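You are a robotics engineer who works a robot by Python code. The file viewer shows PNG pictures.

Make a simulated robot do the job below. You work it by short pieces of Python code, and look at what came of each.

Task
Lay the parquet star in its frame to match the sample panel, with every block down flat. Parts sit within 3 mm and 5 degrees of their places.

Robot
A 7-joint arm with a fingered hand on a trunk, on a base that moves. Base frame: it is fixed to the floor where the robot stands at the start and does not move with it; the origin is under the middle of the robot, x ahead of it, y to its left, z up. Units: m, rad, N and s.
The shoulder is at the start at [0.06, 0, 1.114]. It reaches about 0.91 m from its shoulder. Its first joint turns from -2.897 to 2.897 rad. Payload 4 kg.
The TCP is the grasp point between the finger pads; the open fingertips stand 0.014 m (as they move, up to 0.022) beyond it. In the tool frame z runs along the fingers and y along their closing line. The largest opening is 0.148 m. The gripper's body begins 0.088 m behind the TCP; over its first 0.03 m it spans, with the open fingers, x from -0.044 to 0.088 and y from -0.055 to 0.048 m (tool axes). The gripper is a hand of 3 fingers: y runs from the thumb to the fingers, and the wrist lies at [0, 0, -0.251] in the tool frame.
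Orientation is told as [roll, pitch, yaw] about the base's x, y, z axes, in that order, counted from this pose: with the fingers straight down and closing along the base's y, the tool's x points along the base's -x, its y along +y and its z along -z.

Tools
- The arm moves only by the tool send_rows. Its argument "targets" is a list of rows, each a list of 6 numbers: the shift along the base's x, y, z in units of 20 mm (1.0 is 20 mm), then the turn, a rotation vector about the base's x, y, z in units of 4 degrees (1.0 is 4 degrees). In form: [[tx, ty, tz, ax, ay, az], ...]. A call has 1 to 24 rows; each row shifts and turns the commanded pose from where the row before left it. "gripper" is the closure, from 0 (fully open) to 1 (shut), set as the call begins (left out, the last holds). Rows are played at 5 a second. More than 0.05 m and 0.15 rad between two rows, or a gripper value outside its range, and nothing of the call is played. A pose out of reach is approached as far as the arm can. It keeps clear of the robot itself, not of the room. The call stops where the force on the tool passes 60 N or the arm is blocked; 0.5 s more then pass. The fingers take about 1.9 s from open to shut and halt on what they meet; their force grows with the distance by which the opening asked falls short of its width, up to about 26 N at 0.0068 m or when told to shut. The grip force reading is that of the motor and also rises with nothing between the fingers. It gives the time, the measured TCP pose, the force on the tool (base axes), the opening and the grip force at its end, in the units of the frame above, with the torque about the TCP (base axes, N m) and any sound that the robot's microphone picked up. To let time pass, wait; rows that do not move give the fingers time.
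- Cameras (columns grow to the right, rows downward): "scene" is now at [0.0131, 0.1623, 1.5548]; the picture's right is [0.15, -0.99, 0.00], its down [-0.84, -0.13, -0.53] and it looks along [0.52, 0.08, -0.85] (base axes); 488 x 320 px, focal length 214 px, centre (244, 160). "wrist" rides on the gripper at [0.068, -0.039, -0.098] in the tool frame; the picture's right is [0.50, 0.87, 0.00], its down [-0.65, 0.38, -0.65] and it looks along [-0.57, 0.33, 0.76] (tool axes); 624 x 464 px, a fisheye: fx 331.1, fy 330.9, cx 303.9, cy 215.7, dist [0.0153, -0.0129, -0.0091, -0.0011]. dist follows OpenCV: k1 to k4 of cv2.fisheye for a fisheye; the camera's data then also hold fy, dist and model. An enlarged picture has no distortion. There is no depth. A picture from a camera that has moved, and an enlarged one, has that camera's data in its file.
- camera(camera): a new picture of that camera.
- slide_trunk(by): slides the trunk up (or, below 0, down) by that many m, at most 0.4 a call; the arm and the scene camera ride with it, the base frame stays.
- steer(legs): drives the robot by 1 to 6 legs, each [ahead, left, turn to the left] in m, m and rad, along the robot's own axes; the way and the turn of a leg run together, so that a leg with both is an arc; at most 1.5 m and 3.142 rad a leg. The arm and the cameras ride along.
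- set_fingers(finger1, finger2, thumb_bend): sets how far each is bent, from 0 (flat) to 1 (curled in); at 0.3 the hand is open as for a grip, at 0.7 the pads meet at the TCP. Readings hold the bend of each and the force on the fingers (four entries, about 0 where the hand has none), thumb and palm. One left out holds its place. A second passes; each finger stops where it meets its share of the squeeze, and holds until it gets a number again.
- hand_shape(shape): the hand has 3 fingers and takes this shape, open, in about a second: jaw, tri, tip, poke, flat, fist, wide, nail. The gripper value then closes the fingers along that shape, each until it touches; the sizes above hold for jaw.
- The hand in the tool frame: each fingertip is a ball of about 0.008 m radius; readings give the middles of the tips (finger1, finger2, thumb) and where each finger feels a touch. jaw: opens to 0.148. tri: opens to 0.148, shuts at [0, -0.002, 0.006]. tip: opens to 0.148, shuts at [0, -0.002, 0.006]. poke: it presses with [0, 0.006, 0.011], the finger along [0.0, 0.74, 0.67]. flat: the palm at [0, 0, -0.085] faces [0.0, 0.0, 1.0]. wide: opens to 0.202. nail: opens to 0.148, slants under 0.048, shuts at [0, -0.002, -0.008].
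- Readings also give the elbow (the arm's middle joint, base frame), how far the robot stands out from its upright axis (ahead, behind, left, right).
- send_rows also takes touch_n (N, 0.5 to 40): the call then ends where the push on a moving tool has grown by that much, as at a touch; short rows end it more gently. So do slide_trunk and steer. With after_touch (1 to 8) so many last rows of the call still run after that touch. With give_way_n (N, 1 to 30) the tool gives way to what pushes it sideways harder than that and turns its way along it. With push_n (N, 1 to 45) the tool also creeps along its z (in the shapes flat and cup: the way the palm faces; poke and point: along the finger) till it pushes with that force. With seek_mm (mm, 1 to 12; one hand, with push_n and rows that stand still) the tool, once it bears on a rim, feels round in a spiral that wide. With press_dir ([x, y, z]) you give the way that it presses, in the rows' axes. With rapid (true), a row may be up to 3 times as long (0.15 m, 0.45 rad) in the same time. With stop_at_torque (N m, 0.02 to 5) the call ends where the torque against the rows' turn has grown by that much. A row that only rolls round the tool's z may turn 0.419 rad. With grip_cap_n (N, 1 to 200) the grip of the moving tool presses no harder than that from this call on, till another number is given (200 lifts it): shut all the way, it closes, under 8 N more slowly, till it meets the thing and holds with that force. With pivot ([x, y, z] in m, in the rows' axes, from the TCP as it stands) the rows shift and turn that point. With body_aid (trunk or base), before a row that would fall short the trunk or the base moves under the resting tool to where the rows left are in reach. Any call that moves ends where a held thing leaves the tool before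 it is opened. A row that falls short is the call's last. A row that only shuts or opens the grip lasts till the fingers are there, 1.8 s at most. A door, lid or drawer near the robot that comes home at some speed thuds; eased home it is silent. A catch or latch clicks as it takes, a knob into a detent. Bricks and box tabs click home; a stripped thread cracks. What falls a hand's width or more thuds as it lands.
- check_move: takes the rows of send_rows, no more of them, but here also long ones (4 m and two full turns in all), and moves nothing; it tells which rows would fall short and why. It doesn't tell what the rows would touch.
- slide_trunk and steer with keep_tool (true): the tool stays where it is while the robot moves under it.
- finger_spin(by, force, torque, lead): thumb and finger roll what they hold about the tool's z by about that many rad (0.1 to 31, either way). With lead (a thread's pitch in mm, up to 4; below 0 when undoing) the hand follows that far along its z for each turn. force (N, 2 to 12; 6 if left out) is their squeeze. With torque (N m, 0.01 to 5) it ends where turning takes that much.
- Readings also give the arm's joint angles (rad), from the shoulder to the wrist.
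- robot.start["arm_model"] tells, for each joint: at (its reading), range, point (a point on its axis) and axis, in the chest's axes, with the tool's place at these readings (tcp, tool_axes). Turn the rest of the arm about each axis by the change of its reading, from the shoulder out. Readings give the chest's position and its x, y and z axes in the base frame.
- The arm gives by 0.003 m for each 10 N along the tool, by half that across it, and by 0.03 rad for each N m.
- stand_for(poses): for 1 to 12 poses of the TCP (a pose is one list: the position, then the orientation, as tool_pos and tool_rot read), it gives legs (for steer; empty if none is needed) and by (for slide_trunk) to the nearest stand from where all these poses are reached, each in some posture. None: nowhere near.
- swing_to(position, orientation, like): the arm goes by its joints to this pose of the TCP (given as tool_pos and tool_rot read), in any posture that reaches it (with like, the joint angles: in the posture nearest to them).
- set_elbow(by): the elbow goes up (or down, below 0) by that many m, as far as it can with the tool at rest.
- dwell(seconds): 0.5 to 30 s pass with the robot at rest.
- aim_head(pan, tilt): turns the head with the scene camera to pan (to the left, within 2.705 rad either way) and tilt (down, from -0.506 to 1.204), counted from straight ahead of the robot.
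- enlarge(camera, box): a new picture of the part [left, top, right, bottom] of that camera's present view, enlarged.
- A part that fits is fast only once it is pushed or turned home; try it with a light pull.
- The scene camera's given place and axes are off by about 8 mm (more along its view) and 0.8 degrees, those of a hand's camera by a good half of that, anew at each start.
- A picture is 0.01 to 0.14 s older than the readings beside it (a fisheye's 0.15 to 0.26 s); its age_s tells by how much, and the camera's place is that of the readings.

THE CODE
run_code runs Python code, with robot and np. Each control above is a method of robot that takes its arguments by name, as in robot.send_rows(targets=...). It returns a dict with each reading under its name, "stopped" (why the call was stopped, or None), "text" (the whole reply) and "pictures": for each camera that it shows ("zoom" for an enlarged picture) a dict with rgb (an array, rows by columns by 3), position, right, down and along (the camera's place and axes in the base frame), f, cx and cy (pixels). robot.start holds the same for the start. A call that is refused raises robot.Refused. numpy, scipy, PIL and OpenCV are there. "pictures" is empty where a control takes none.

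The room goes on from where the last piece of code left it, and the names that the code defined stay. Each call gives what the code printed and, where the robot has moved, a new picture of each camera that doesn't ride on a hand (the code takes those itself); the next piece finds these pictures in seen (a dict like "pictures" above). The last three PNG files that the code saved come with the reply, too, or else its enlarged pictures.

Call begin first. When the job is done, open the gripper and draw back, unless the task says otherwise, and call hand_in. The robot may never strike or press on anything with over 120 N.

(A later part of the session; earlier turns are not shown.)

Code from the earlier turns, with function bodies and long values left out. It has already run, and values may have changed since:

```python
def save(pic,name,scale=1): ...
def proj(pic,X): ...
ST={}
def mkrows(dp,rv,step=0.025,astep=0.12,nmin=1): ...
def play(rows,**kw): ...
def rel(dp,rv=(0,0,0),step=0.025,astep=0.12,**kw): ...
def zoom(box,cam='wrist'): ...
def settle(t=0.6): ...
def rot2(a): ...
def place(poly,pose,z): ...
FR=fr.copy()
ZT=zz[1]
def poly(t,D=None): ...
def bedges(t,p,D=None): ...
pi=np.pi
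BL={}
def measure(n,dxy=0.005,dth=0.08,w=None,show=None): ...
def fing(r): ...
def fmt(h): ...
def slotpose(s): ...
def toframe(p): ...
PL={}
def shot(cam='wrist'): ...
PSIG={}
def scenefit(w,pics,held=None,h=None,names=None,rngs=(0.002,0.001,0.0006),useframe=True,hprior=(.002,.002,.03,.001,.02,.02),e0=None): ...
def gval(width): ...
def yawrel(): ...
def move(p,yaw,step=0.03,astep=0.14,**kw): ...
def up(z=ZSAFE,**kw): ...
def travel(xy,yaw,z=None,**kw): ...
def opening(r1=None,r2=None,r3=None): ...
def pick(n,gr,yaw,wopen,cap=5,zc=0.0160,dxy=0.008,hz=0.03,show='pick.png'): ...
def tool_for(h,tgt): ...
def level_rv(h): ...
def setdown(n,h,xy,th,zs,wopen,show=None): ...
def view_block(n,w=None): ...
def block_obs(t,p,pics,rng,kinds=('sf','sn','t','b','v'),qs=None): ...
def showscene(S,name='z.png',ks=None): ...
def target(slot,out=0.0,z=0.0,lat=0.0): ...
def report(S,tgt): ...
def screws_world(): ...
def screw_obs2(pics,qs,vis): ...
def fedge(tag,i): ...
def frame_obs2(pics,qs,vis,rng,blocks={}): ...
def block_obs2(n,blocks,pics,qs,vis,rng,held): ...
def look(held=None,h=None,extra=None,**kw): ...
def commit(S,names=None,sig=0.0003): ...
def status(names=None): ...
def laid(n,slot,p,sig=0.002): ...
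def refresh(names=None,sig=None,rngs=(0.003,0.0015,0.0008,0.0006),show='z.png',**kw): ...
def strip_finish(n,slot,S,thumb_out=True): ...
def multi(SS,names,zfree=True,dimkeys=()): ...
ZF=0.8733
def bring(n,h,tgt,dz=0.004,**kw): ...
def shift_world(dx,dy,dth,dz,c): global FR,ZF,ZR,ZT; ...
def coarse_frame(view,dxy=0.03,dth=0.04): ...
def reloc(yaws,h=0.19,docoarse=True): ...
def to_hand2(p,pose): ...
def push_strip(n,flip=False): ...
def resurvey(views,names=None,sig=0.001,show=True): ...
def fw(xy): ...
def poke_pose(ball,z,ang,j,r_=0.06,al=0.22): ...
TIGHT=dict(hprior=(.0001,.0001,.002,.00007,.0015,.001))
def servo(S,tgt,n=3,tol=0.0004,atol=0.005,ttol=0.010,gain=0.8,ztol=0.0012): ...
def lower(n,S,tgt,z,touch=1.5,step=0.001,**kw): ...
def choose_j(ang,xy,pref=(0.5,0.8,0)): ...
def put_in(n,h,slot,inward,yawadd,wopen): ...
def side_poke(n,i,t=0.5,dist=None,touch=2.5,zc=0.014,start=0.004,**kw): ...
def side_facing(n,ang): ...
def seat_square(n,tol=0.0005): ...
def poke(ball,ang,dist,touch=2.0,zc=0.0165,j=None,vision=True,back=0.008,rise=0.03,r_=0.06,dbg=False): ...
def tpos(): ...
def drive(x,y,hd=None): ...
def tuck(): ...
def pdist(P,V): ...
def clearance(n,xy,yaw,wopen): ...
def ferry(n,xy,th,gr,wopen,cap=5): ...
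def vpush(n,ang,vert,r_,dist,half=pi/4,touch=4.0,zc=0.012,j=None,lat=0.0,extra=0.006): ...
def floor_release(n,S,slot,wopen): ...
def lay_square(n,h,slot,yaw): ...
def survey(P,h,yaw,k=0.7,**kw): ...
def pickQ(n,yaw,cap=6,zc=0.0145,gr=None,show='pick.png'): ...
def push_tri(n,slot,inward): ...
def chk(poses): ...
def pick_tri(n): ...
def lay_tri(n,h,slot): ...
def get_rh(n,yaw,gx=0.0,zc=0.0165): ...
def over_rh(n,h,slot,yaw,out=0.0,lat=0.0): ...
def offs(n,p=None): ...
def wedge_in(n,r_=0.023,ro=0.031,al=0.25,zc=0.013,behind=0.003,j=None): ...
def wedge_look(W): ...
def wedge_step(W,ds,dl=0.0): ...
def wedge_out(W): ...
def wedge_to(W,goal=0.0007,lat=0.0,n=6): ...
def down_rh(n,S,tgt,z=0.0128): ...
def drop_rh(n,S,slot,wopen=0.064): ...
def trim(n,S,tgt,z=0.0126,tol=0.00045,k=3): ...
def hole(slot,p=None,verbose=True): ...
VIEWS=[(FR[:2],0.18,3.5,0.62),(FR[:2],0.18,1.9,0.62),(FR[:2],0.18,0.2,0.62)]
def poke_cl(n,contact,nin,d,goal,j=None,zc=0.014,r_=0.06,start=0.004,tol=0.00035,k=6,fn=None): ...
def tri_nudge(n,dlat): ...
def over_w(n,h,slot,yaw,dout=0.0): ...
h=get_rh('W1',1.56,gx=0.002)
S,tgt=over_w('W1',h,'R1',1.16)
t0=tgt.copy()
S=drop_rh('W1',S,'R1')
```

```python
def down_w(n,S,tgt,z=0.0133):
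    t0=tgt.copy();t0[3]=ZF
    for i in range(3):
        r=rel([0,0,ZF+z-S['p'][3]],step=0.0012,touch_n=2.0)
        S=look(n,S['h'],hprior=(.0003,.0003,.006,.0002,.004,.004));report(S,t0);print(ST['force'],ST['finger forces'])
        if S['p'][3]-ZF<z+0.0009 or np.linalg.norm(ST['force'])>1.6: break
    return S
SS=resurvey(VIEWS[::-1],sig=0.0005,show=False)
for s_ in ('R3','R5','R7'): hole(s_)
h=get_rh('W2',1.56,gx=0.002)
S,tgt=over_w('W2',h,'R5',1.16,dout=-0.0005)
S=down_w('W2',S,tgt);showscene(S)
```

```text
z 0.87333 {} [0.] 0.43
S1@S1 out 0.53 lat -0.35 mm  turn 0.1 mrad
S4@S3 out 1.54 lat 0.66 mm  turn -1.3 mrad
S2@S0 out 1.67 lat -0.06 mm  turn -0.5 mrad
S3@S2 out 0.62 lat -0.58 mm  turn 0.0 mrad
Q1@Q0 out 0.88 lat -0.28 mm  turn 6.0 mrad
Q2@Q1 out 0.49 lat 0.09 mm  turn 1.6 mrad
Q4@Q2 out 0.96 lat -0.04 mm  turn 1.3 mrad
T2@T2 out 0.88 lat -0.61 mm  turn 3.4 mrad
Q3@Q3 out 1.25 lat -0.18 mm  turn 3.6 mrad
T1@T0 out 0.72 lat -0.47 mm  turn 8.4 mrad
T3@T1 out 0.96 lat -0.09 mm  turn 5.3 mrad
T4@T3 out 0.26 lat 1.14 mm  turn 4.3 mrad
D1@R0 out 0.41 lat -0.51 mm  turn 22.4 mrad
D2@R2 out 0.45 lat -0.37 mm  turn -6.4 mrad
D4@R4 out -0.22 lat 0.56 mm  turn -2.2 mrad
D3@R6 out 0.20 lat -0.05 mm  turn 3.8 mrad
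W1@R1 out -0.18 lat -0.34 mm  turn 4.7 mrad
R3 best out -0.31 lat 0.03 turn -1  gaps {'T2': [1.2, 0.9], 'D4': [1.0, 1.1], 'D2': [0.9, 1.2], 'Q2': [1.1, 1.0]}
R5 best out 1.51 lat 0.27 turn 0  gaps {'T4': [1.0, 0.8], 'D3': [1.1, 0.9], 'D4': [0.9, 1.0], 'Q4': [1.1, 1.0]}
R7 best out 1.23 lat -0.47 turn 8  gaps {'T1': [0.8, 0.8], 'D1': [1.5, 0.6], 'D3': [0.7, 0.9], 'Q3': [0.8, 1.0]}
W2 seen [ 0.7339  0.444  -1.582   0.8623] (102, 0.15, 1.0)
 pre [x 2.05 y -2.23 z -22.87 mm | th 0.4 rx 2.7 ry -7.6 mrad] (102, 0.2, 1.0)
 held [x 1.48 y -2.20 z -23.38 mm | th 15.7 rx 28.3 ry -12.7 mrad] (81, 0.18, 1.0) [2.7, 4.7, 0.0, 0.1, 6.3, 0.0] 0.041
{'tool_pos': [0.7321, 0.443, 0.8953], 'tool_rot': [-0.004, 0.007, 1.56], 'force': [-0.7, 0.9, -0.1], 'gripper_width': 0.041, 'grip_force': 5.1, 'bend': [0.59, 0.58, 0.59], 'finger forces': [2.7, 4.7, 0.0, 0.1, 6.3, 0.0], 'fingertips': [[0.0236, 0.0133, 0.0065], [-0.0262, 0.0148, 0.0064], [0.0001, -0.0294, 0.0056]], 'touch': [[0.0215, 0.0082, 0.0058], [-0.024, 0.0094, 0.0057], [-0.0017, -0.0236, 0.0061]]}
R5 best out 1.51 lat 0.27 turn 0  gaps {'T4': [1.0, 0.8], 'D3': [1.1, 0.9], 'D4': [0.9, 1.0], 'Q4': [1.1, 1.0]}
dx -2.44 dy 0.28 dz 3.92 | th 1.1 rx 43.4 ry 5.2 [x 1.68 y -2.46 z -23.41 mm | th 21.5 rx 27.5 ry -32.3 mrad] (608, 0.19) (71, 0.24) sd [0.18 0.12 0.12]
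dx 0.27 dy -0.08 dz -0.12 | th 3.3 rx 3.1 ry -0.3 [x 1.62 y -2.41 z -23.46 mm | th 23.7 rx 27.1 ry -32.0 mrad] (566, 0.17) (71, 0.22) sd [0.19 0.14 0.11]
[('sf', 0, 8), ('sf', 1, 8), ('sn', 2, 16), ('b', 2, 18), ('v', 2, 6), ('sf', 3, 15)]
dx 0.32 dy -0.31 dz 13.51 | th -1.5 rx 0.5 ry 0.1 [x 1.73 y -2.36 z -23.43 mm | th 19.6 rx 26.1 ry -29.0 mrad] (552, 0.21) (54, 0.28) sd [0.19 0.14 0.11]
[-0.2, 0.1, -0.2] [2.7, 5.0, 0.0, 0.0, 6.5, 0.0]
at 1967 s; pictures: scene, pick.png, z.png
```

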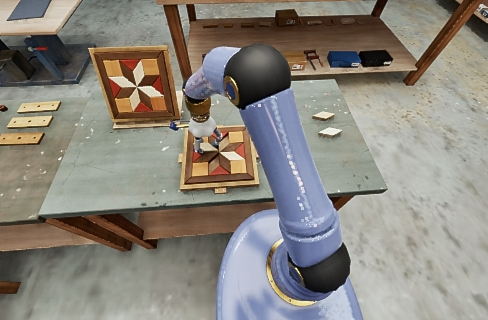

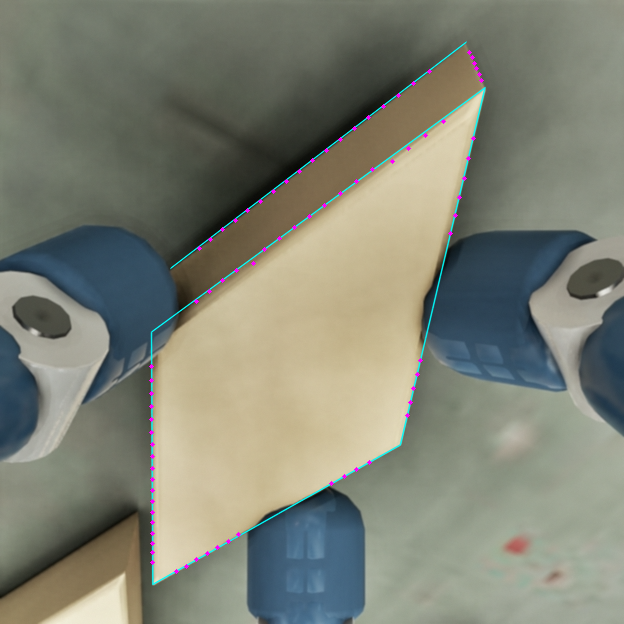

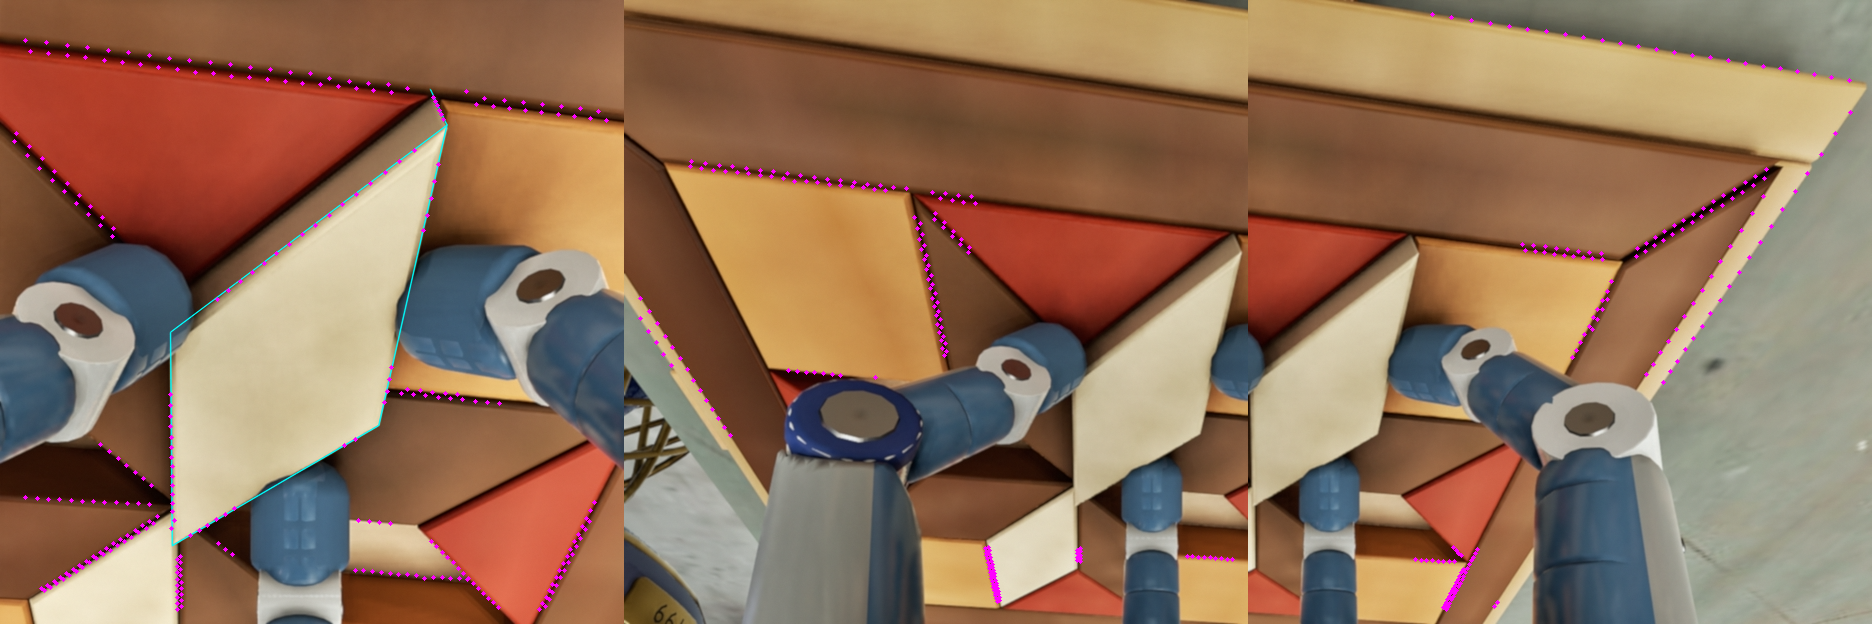

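```python
S=drop_rh('W2',S,'R5',0.062)
SS=resurvey(VIEWS,sig=0.0005,show=False)
for s_ in ('R3','R7'): hole(s_)
```

```text
[0.0, 0.1, 0.0, 0.1, 0.0, 0.0] None
before [ 1.17  0.68 -1.25]
W2@R5 out -0.77 lat -0.03 mm  turn -6.6 mrad
z 0.87333 {} [0.] 0.45
S1@S1 out 0.51 lat -0.63 mm  turn -0.4 mrad
S4@S3 out 1.48 lat 0.53 mm  turn -1.8 mrad
S2@S0 out 1.64 lat 0.18 mm  turn -1.5 mrad
S3@S2 out 0.62 lat -0.87 mm  turn -0.2 mrad
Q1@Q0 out 0.87 lat -0.38 mm  turn 5.0 mrad
Q2@Q1 out 0.49 lat 0.01 mm  turn 1.5 mrad
Q4@Q2 out 0.85 lat -0.05 mm  turn -0.2 mrad
T2@T2 out 0.72 lat -0.45 mm  turn -0.0 mrad
Q3@Q3 out 1.19 lat -0.17 mm  turn 1.9 mrad
T1@T0 out 0.67 lat -0.51 mm  turn 5.2 mrad
T3@T1 out 1.17 lat 0.07 mm  turn 1.6 mrad
T4@T3 out 0.28 lat 1.06 mm  turn 6.8 mrad
D1@R0 out 0.47 lat -0.53 mm  turn 21.4 mrad
D2@R2 out 0.66 lat -0.46 mm  turn -9.8 mrad
D4@R4 out -0.26 lat 0.43 mm  turn -2.7 mrad
D3@R6 out 0.80 lat 0.55 mm  turn -15.5 mrad
W1@R1 out -0.15 lat -0.39 mm  turn 3.6 mrad
W2@R5 out -0.06 lat 0.09 mm  turn 2.5 mrad
R3 best out -0.24 lat -0.05 turn -2  gaps {'T2': [1.1, 1.0], 'D4': [1.0, 1.0], 'D2': [0.9, 1.3], 'Q2': [1.1, 0.9]}
R7 best out 1.76 lat -0.31 turn -1  gaps {'T1': [0.7, 0.3], 'D1': [1.6, 0.4], 'D3': [0.3, 1.1], 'Q3': [0.7, 0.6]}
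at 1984 s; pictures: scene, y.png, z.png
```

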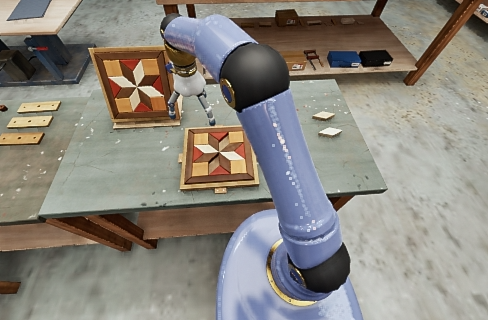

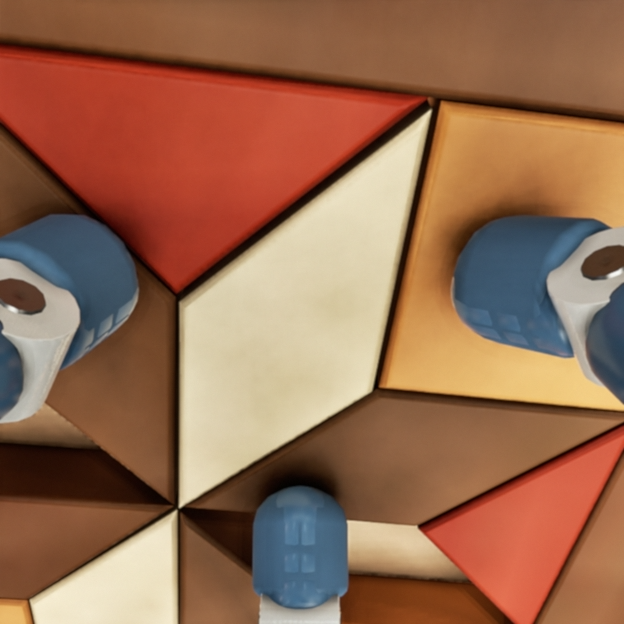

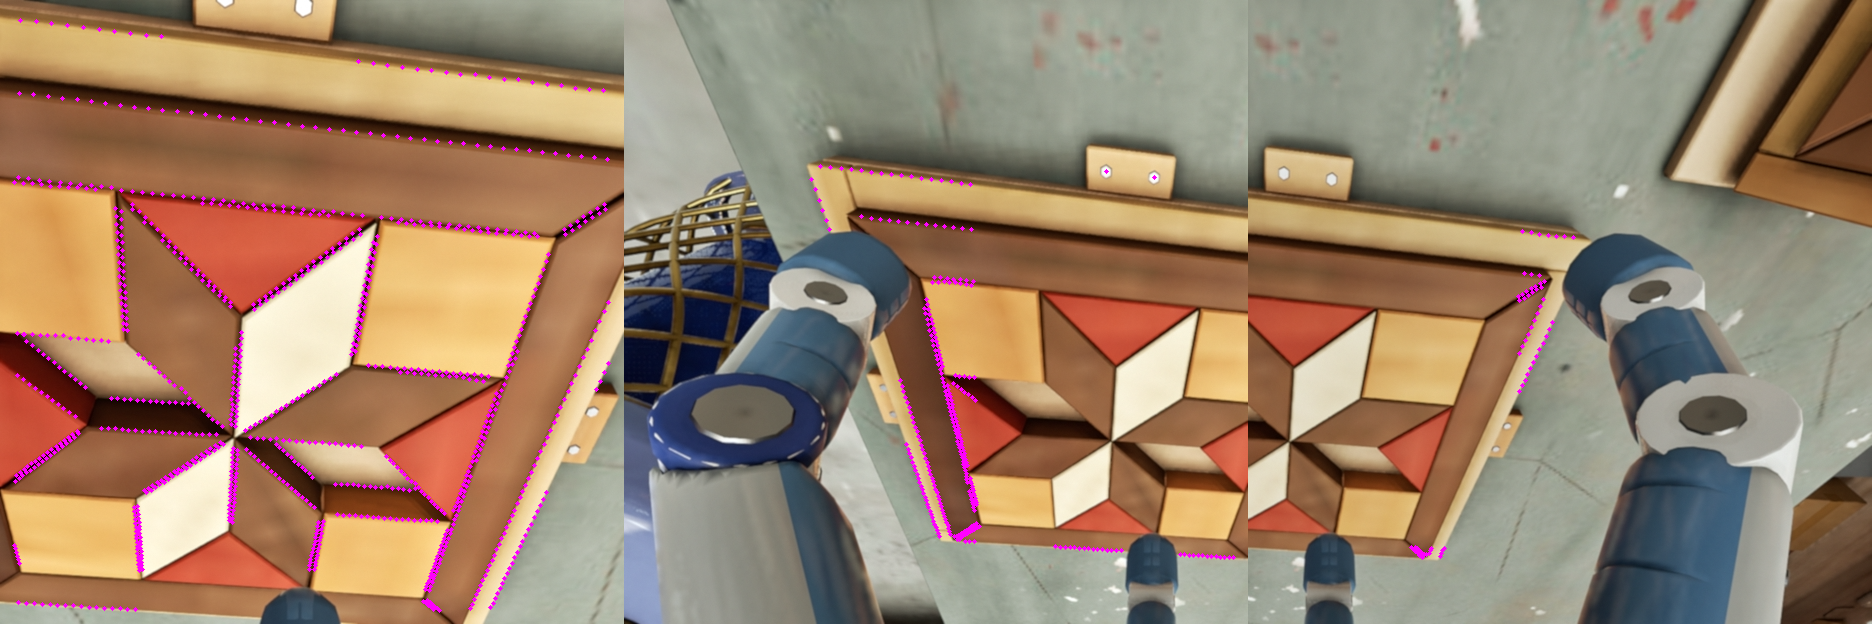

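```python
def dark_nudge(n,slot,goal,s_=0.034):
    V=place(poly('R'),BL[n][1],0)[:,:2];i=int(np.argmin(np.linalg.norm(V-FR[:2],axis=1)));c=slotpose(slot)[:2]
    o=min((V[(i+1)%4],V[(i-1)%4]),key=lambda X:np.linalg.norm(X-c));e=(o-V[i])/np.linalg.norm(o-V[i]);nin=np.array([-e[1],e[0]]);nin*=np.sign(nin@(BL[n][1][:2]-V[i]))
    P=V[i]+e*s_;p0=BL[n][1].copy();loc=rot2(-p0[2])@(V[i]+e*0.02-p0[:2])
    return poke_cl(n,P,nin,nin,goal,start=0.0035,fn=lambda p:(p[:2]+rot2(p[2])@loc-p0[:2]-rot2(p0[2])@loc)@nin,k=4)
S=dark_nudge('D3','R7',0.0008)
S=dark_nudge('D1','R7',0.0009)
SS=resurvey(VIEWS,sig=0.0005,show=False);showscene(SS[1])
for s_ in ('R3','R7'): hole(s_)
```

```text
room 17.6 D1
  start: block 0.94 ball -0.46 2 54
  block -0.31 ball 3.19 [0.0, 0.0, 0.1, 0.0, 0.1, 0.0] 2
  block 0.35 ball 4.01 [0.0, 0.0, 0.0, 0.1, 0.2, 0.0] 2
  block 0.52 ball 4.11 [0.0, 0.0, 0.0, 0.0, 0.0, 0.0] 2
 room 18.8 D3
  start: block 0.44 ball 0.11 0 53
  block -1.51 ball 3.16 [0.0, 0.1, 0.0, 0.1, 0.0, 0.0] 0
  block -1.44 ball 3.14 [0.0, 0.0, 0.0, 0.0, 0.0, 0.1] 0
  block -0.03 ball 4.27 [0.1, 0.0, 0.1, 0.0, 0.1, 0.1] 0
  block 0.30 ball 5.06 [0.3, 0.0, 0.0, 0.0, 0.0, 0.1] 0
z 0.87333 {} [0.] 0.45
S1@S1 out 0.50 lat -0.75 mm  turn -0.4 mrad
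S4@S3 out 1.56 lat 0.40 mm  turn -2.0 mrad
S2@S0 out 1.63 lat -0.14 mm  turn -2.1 mrad
S3@S2 out 0.58 lat -0.77 mm  turn -0.2 mrad
Q1@Q0 out 1.04 lat -0.29 mm  turn 2.5 mrad
Q2@Q1 out 0.47 lat 0.00 mm  turn 1.3 mrad
Q4@Q2 out 0.87 lat 0.00 mm  turn 0.2 mrad
T2@T2 out 0.73 lat -0.50 mm  turn 1.0 mrad
Q3@Q3 out 1.20 lat -0.22 mm  turn 2.9 mrad
T1@T0 out 0.73 lat -0.45 mm  turn 3.3 mrad
T3@T1 out 1.00 lat -0.24 mm  turn 9.4 mrad
T4@T3 out 0.26 lat 1.14 mm  turn 6.2 mrad
D1@R0 out 1.96 lat 0.28 mm  turn 17.8 mrad
D2@R2 out 0.74 lat -0.48 mm  turn -11.7 mrad
D4@R4 out 1.64 lat -0.37 mm  turn -6.2 mrad
D3@R6 out 1.00 lat 0.28 mm  turn -11.0 mrad
W1@R1 out -0.04 lat -0.42 mm  turn 2.0 mrad
W2@R5 out -0.09 lat 0.13 mm  turn 2.2 mrad
R3 best out -0.31 lat -0.03 turn -3  gaps {'T2': [1.2, 1.0], 'D4': [0.9, 1.1], 'D2': [0.9, 1.4], 'Q2': [1.1, 0.9]}
R7 best out 0.56 lat -0.08 turn -5  gaps {'T1': [1.1, 0.7], 'D1': [2.2, 0.9], 'D3': [0.7, 1.0], 'Q3': [1.5, 1.0]}
at 2027 s; pictures: scene, z.png
```

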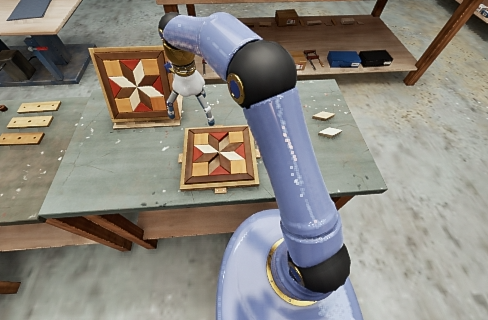

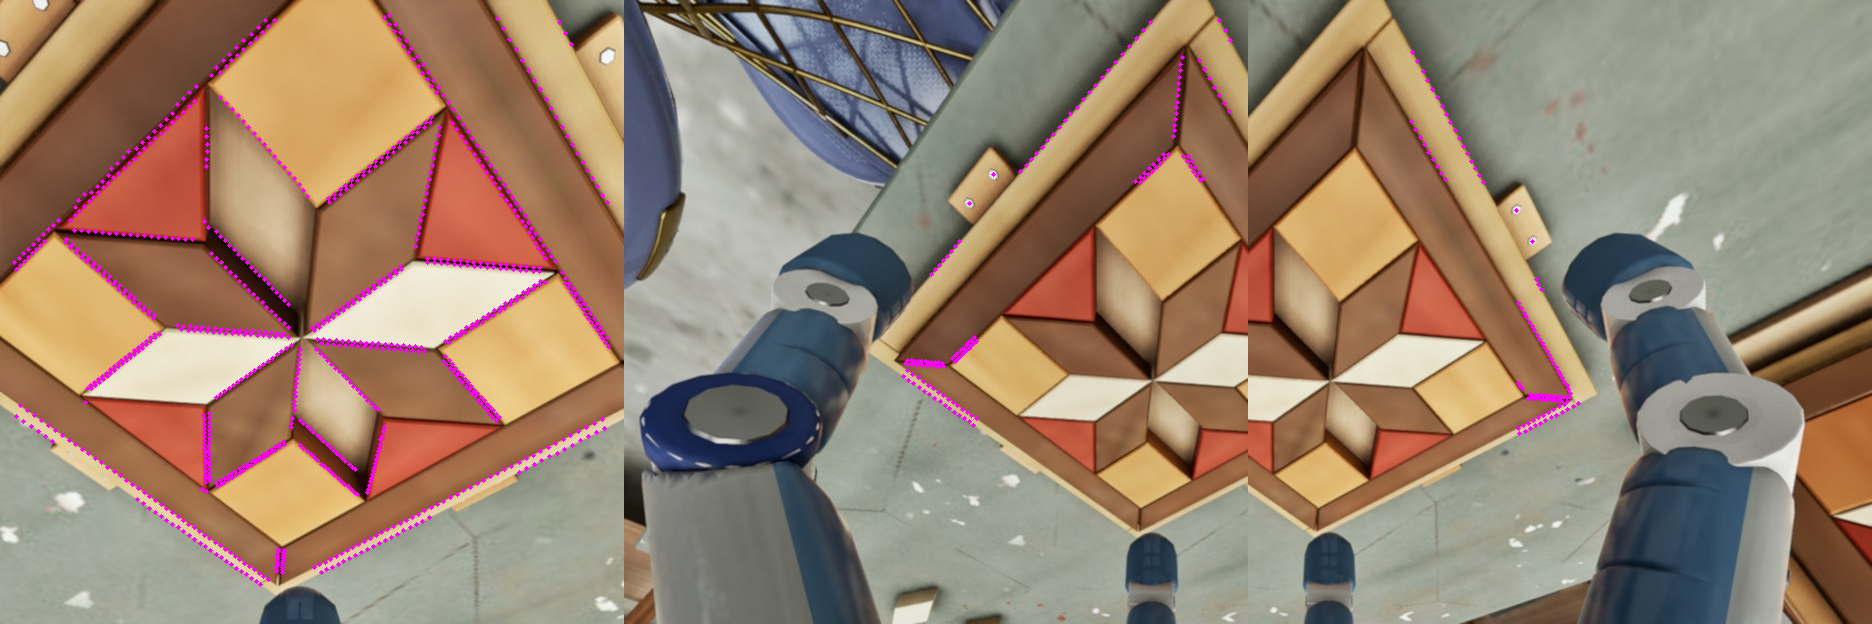

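```python
BL['D4'][1]=target('R4',-0.00026,0,0.00043);BL['D4'][1][2]-=0.003
h=get_rh('W3',1.585,gx=0.0005)
S,tgt=over_w('W3',h,'R7',2.73,dout=-0.0001)
S=down_w('W3',S,tgt);showscene(S)
```

```text
W3 seen [ 0.7366  0.5607 -1.556   0.862 ] (102, 0.23, 1.0)
 pre [x 0.65 y -2.16 z -23.65 mm | th 2.9 rx -2.0 ry -0.3 mrad] (102, 0.27, 1.0)
 pre [x 0.60 y -2.22 z -22.41 mm | th 3.8 rx -0.8 ry 1.2 mrad] (102, 0.22, 1.0)
 held [x -0.74 y -2.75 z -22.46 mm | th 34.4 rx 43.4 ry 5.7 mrad] (82, 0.24, 1.0) [3.1, 4.1, 0.1, 0.1, 6.9, 0.1] 0.0424
{'tool_pos': [0.7342, 0.5594, 0.8963], 'tool_rot': [-0.001, -0.001, 1.584], 'force': [0.2, 0.2, 0.3], 'gripper_width': 0.0424, 'grip_force': 5.0, 'bend': [0.59, 0.59, 0.58], 'finger forces': [3.1, 4.1, 0.1, 0.1, 6.9, 0.1], 'fingertips': [[0.0236, 0.014, 0.0044], [-0.0241, 0.0153, 0.0067], [-0.0002, -0.0303, 0.0052]], 'touch': [[0.0222, 0.0079, 0.0055], [-0.0224, 0.0085, 0.0056], [-0.0016, -0.0251, 0.0065]]}
R7 best out 0.56 lat -0.08 turn -5  gaps {'T1': [1.1, 0.7], 'D1': [2.2, 0.9], 'D3': [0.7, 1.0], 'Q3': [1.5, 1.0]}
dx -1.94 dy 1.83 dz 2.60 | th 16.7 rx -39.2 ry 6.4 [x -1.02 y -3.09 z -22.03 mm | th 50.0 rx 38.2 ry 11.3 mrad] (574, 0.2) (72, 0.48) sd [0.13 0.18 0.12]
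dx -0.42 dy 0.47 dz -0.05 | th -12.9 rx -1.5 ry 1.7 [x -0.93 y -3.12 z -21.97 mm | th 37.9 rx 38.4 ry 11.9 mrad] (529, 0.16) (73, 0.46) sd [0.14 0.19 0.12]
dx -0.53 dy 0.08 dz 0.50 | th -7.3 rx -0.5 ry 2.7 [x -0.90 y -3.11 z -21.95 mm | th 35.2 rx 38.3 ry 12.0 mrad] (554, 0.17) (73, 0.47) sd [0.13 0.19 0.12]
[('sf', 0, 9), ('sf', 1, 9), ('sn', 2, 16), ('b', 2, 18), ('v', 2, 6), ('sf', 3, 15)]
dx 1.05 dy 0.16 dz 13.38 | th -7.4 rx 0.9 ry 4.0 [x -1.49 y -3.61 z -22.41 mm | th 33.0 rx 37.9 ry 7.3 mrad] (474, 0.19) (47, 1.07) sd [0.15 0.19 0.12]
[0.5, -0.4, 1.3] [1.7, 4.8, 0.0, 0.1, 5.9, 0.0]
at 2053 s; pictures: scene, pick.png, z.png
```

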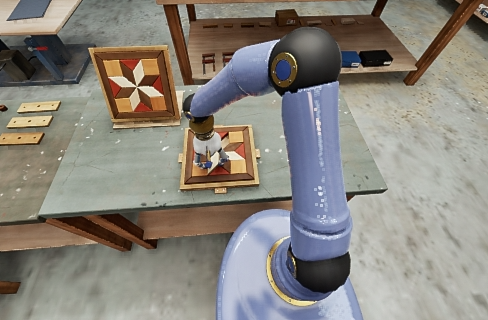

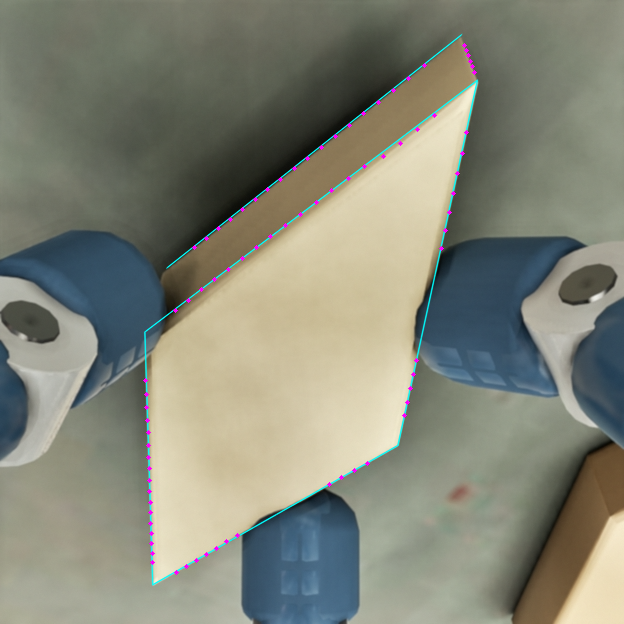

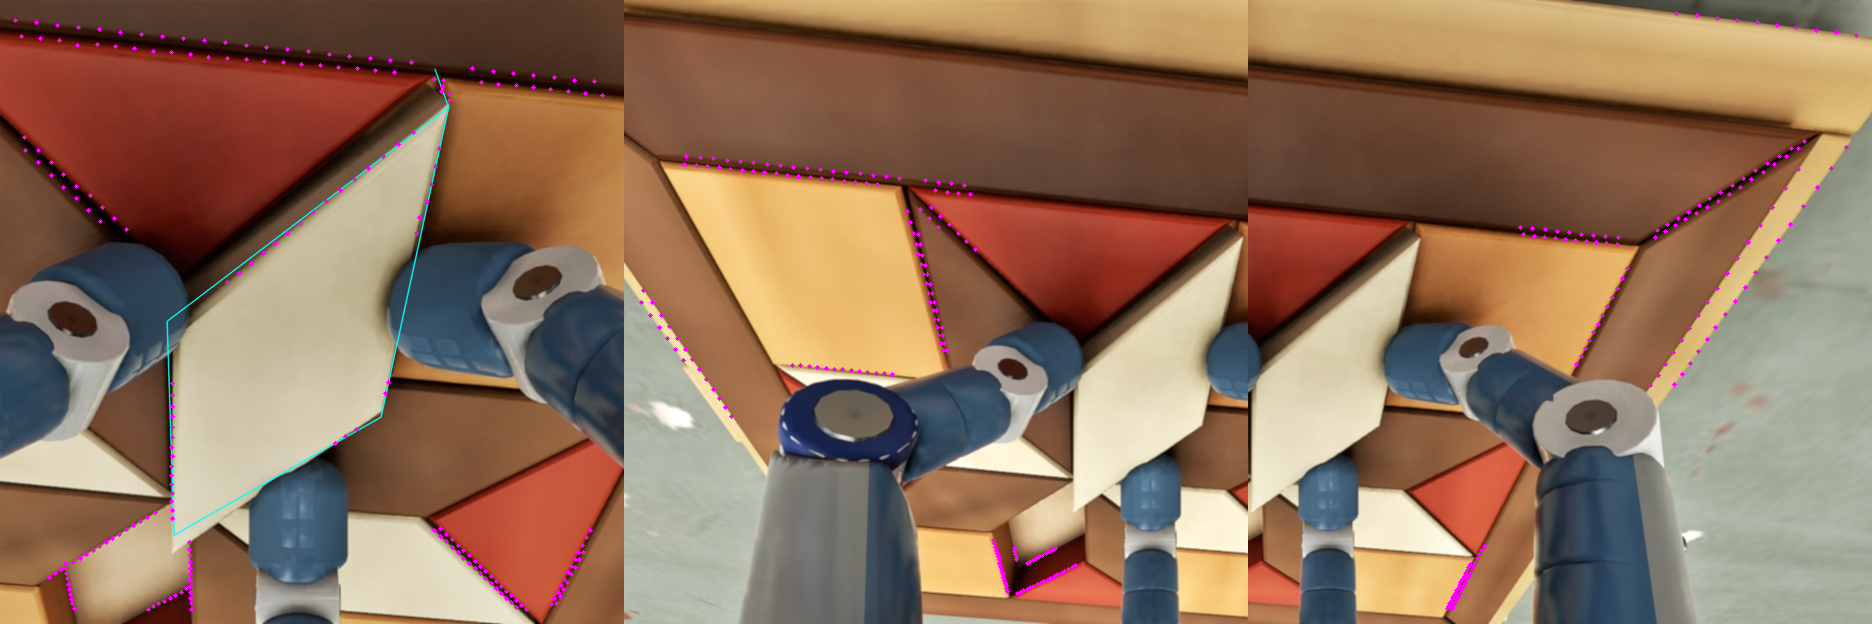

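```python
hh=S['h'].copy();hh[5]-=0.05;hh[3]+=0.001
for i in range(2):
    S=scenefit(S['w'],S['pics'],'W3',hh,rngs=(0.003,0.0015,0.001,0.0006),hprior=(.002,.002,.03,.002,.05,.1));hh=S['h'];t0=tgt.copy();t0[3]=ZF;report(S,t0)
showscene(S,'z.png',[0]);fing(ST)
E=bedges('R',S['p']);print([(E['b',i][0]-np.r_[FR[:2],ZF]).round(4) for i in range(4)])
z=zoom([255,205,335,285]);save(z,'y.png')
sc=shot('scene');uv,_=proj(sc,np.r_[FR[:2],ZF+0.02]);save(zoom([uv[0]-25,uv[1]-25,uv[0]+25,uv[1]+25],'scene'),'x.png',2)
```

```text
dx -0.82 dy 1.87 dz 12.57 | th -23.9 rx 134.5 ry 72.4 [x 0.90 y -4.30 z -23.28 mm | th 14.6 rx -51.8 ry -113.1 mrad] (473, 0.19) (50, 0.22) sd [0.15 0.19 0.12]
dx -0.85 dy 1.91 dz 12.53 | th -24.5 rx 137.0 ry 72.9 [x 0.95 y -4.32 z -23.32 mm | th 14.0 rx -53.8 ry -114.7 mrad] (473, 0.19) (50, 0.22) sd [0.15 0.19 0.12]
{'tool_pos': [0.8517, 0.0737, 0.9094], 'tool_rot': [-0.038, -0.013, 2.682], 'force': [0.5, -0.4, 1.3], 'gripper_width': 0.0435, 'grip_force': 4.8, 'bend': [0.6, 0.59, 0.58], 'finger forces': [1.7, 4.8, 0.0, 0.1, 5.9, 0.0], 'fingertips': [[0.024, 0.0131, 0.0049], [-0.0253, 0.0145, 0.0053], [-0.0002, -0.0303, 0.0052]], 'touch': [[0.0222, 0.0078, 0.0086], [-0.0229, 0.0091, 0.0061], [0.0003, -0.0243, 0.0055]]}
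[array([0.0013, 0.0022, 0.0188]), array([ 0.0379, -0.038 ,  0.0106]), array([ 0.0926, -0.0404,  0.0062]), array([ 0.056 , -0.0002,  0.0145])]
at 2053 s; pictures: z.png, y.png, x.png
```

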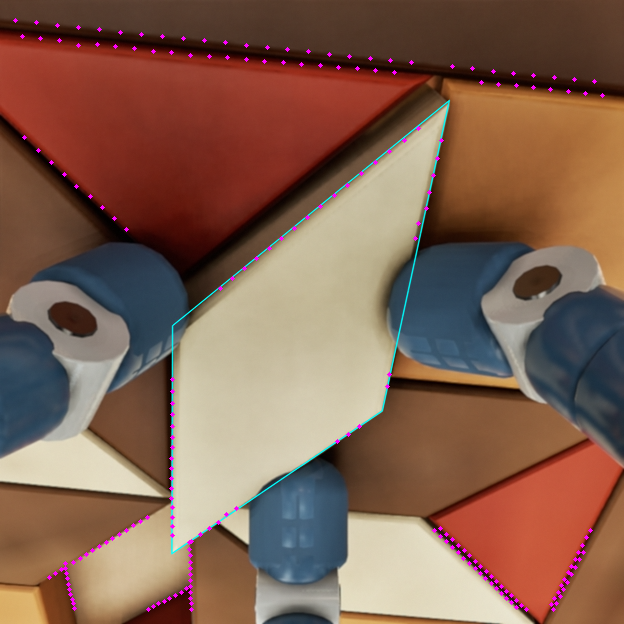

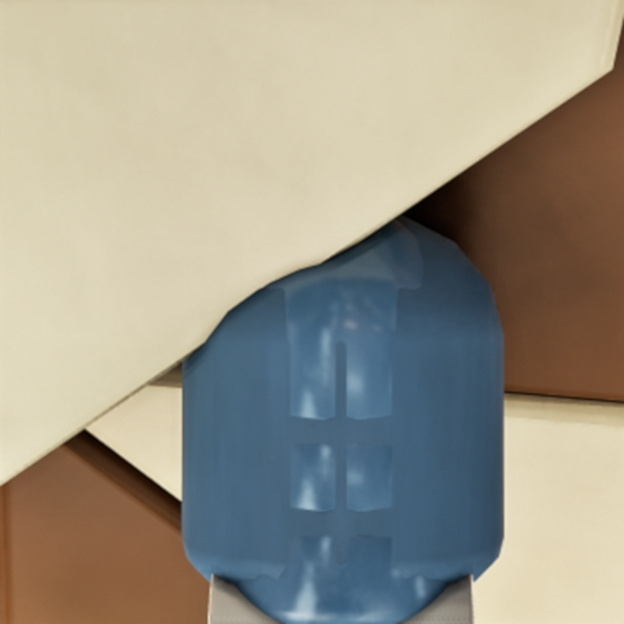

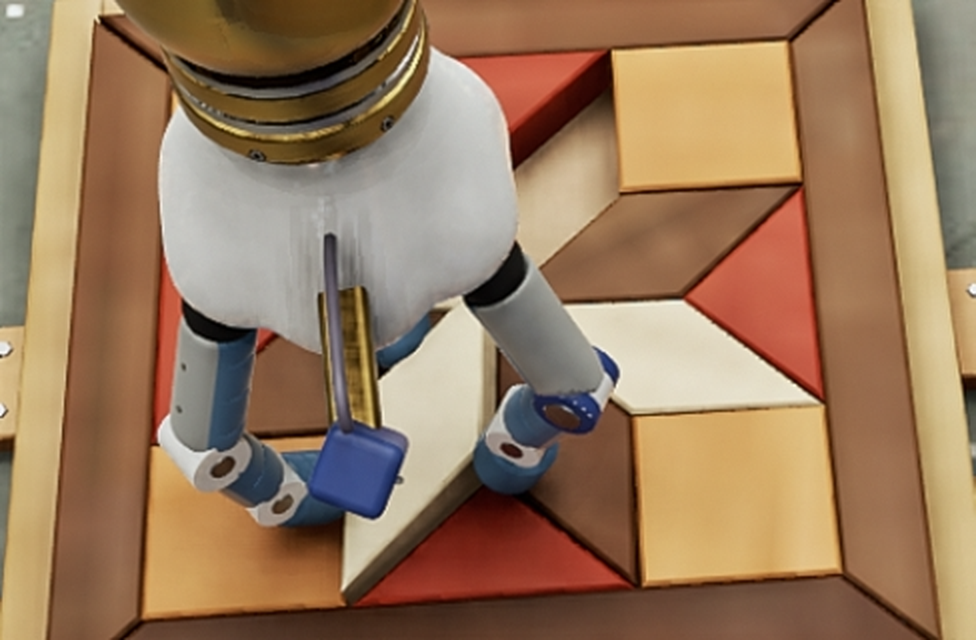

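```python
r=rel([0,0,0.02],step=0.002);settle(0.5);print(ST['finger forces'],ST['force'])
hh=S['h'].copy()
S=look('W3',hh,rngs=(0.003,0.0015,0.001,0.0006),hprior=(.002,.002,.03,.002,.05,.1));report(S,t0)
S=scenefit(S['w'],S['pics'],'W3',S['h'],rngs=(0.0015,0.001,0.0006),hprior=(.002,.002,.03,.002,.05,.1));report(S,t0);showscene(S,'z.png',[0]);h=S['h']
```

```text
[2.6, 3.1, 0.0, 0.0, 4.7, 0.1] [-0.5, -0.4, -0.6]
dx -0.12 dy 1.43 dz 31.13 | th -90.9 rx 186.1 ry 128.7 [x 0.74 y -4.59 z -24.18 mm | th -52.6 rx -74.2 ry -185.0 mrad] (611, 0.18) (65, 0.36) sd [0.13 0.18 0.11]
dx -0.19 dy 1.40 dz 31.04 | th -93.6 rx 188.3 ry 134.3 [x 0.80 y -4.57 z -24.24 mm | th -55.3 rx -73.7 ry -190.9 mrad] (604, 0.17) (67, 0.27) sd [0.13 0.18 0.11]
at 2056 s; pictures: scene, z.png
```

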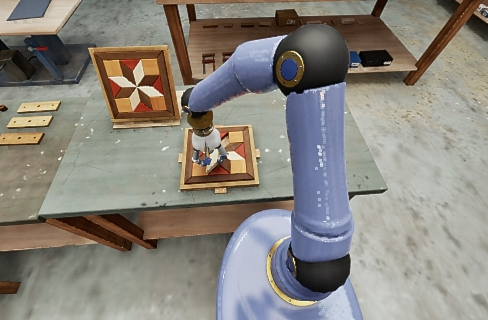

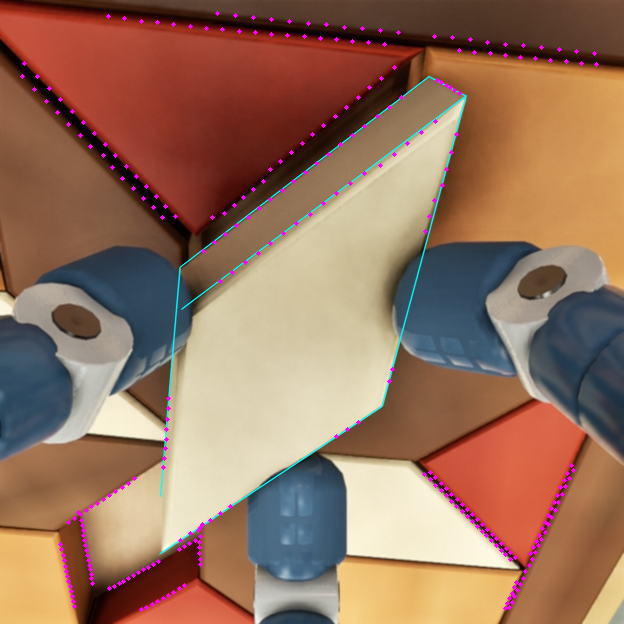

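```python
d=fw([0.074,0.022])-S['p'][:2];print(d)
play(mkrows([0,0,0.004],[0,0,0],0.002)+mkrows([d[0],d[1],0],[0,0,0],0.006))
S=look('W3',h,rngs=(0.003,0.0015,0.001,0.0006),hprior=(.002,.002,.03,.002,.05,.1));print(fmt(S['h']),S['p'].round(4),ST['finger forces'])
r=rel([0,0,ZF+0.0205-S['p'][3]],step=0.0015,touch_n=3.0);settle(0.5);print(ST['tool_pos'],ST['force'],ST['finger forces'])
save(zoom([180,50,430,300]),'z.png')
```

```text
[0.02682265 0.04013074]
[x 0.73 y -4.77 z -24.32 mm | th -51.9 rx -106.2 ry -170.9 mrad] [0.8787 0.1196 2.6311 0.9088 0.2106 0.1013] [2.9, 3.0, 0.0, 0.1, 5.0, 0.1]
STOP stopped in row 8: the force on the tool changed by as much as was asked; the commanded pose now lies on the row's line, as far along as the tool got
[0.8775, 0.1127, 0.9234] [-0.7, -0.1, 2.1] [4.2, 2.3, 0.1, 0.0, 5.1, 0.1]
at 2062 s; pictures: scene, z.png
```

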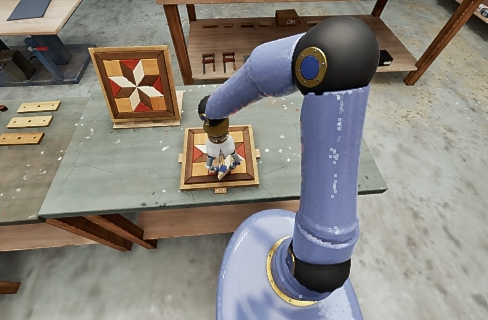

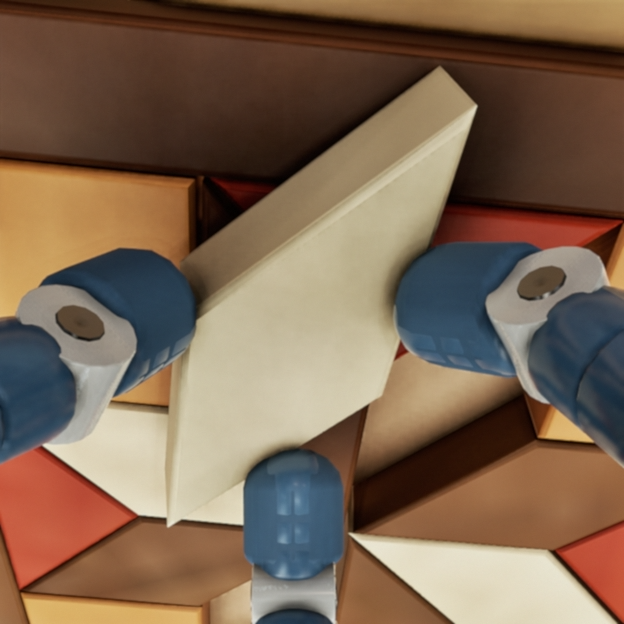

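```python
r=play([[0]*6]*3,gripper=gval(0.066));print(r['finger forces'],r.get('sound'));settle(0.5)
save(zoom([180,50,430,300]),'y.png')
rel([0,0,0.025],step=0.005);move([*ST['tool_pos'][:2],0.95],2.68);settle(0.6)
BL['W3'][1]=np.array([0.8787,0.1196,2.65,ZF+0.020,0,0])
p,st,v=measure('W3',0.010,0.25,show='z.png');print(p.round(4),st,toframe(p).round(4))
```

```text
[0.0, 0.1, 0.0, 0.0, 0.1, 0.1] None
[0.8819 0.1182 2.6196 0.894  0.     0.    ] (96, 0.49, 0.99) [0.0764 0.0221 2.6393]
at 2067 s; pictures: scene, y.png, z.png
```

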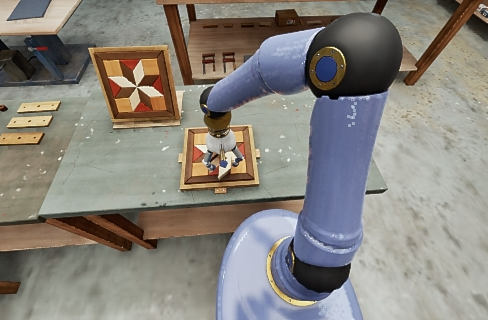

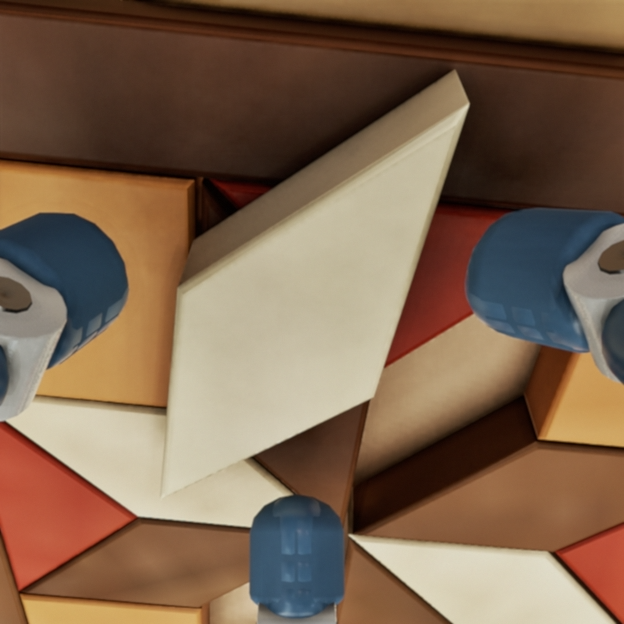

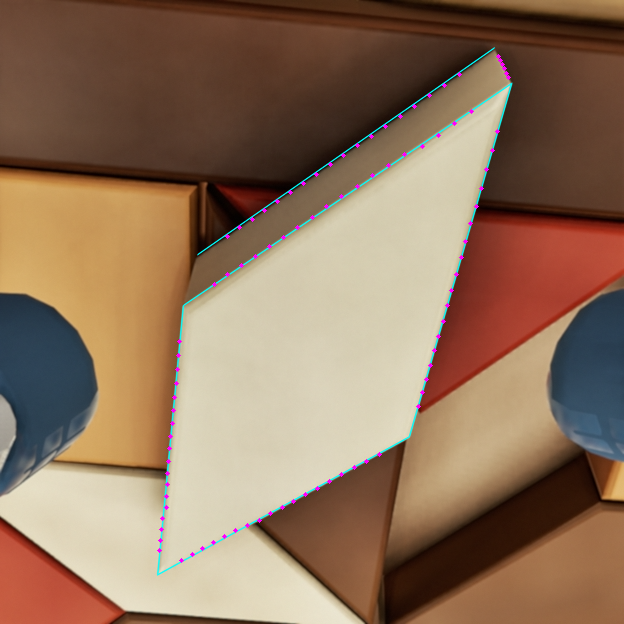

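```python
BL['W3'][1]=p
h=pick('W3',[0.0005,-0.002,0],p[2],0.064,cap=5,zc=0.015);assert ST['grip_force']>3;h[2]=(h[2]+pi/2)%pi-pi/2
setdown('W3',h,(0.76,0.36),2.3,ZT,0.064,None)
# empty-hand looks at the hole, from where the insertion is made and from the opposite side
SE={}
for yaw in (2.70,-0.40):
    s=slotpose('R7');up();move([*s[:2],0.965],yaw,gripper=gval(0.11));move([*s[:2],ZF+0.050],yaw,step=0.015)
    for n in PL: PSIG[n]=0.0006
    S=look(rngs=(0.002,0.001,0.0006));SE[yaw]=S;keep={n:BL[n][1].copy() for n in PL}
    for n in S['act']: BL[n][1]=S['blocks'][n][1].copy()
    print(yaw,S['q'],(S['e']*1e3).round(2));hole('R7');status(['D1','D3','T1','Q3'])
    for n in PL: BL[n][1]=keep[n]
    showscene(S,'s%d.png'%(yaw>0),[0])
```

```text
W3 seen [0.881  0.1179 2.6223 0.895 ] (101, 0.6, 0.95)
 pre [x -0.18 y -2.04 z -22.77 mm | th -2.6 rx -0.9 ry -2.9 mrad] (102, 0.69, 0.94)
 pre [x 0.79 y -1.91 z -21.29 mm | th -3.1 rx -0.3 ry -2.7 mrad] (102, 0.67, 0.97)
 held [x -0.11 y -2.78 z -21.22 mm | th -1.3 rx 33.2 ry -12.6 mrad] (81, 0.18, 0.98) [2.9, 3.8, 0.1, 0.0, 6.0, 0.0] 0.0439
STOP stopped in row 7: the force on the tool changed by as much as was asked; the commanded pose now lies on the row's line, as far along as the tool got
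 down [0.7574, 0.3566, 0.8836] 0.0013 [2.8, 4.3, 0.0, 0.0, 6.3, 0.1]
 set [0.7608 0.3609 2.3041 0.863 ] (102, 0.21, 1.0)
2.7 (771, 0.16) [-0.23 -0.02 -0.6  -0.16  0.83  0.76]
R7 best out -0.74 lat -0.22 turn -14  gaps {'T1': [1.1, 0.8], 'D1': [1.0, 1.2], 'D3': [0.8, 1.0], 'Q3': [1.6, 0.9]}
D1@R0 out 0.51 lat 0.18 mm  turn -18.4 mrad
D3@R6 out -0.16 lat -0.84 mm  turn -16.4 mrad
T1@T0 out 0.69 lat -1.34 mm  turn -7.4 mrad
Q3@Q3 out 1.07 lat -0.05 mm  turn -0.7 mrad
-0.4 (686, 0.2) [-0.36 -0.37 -0.71  0.73  2.12  1.33]
R7 best out -0.35 lat -0.26 turn -9  gaps {'T1': [0.8, 0.7], 'D1': [1.4, 1.1], 'D3': [1.1, 0.6], 'Q3': [1.7, 1.0]}
D1@R0 out 0.71 lat 0.23 mm  turn -4.8 mrad
D3@R6 out 0.67 lat -0.02 mm  turn 1.7 mrad
T1@T0 out 0.52 lat -1.08 mm  turn -7.4 mrad
Q3@Q3 out 0.96 lat -0.44 mm  turn 2.9 mrad
at 2104 s; pictures: scene, pick.png, s1.png, s0.png
```

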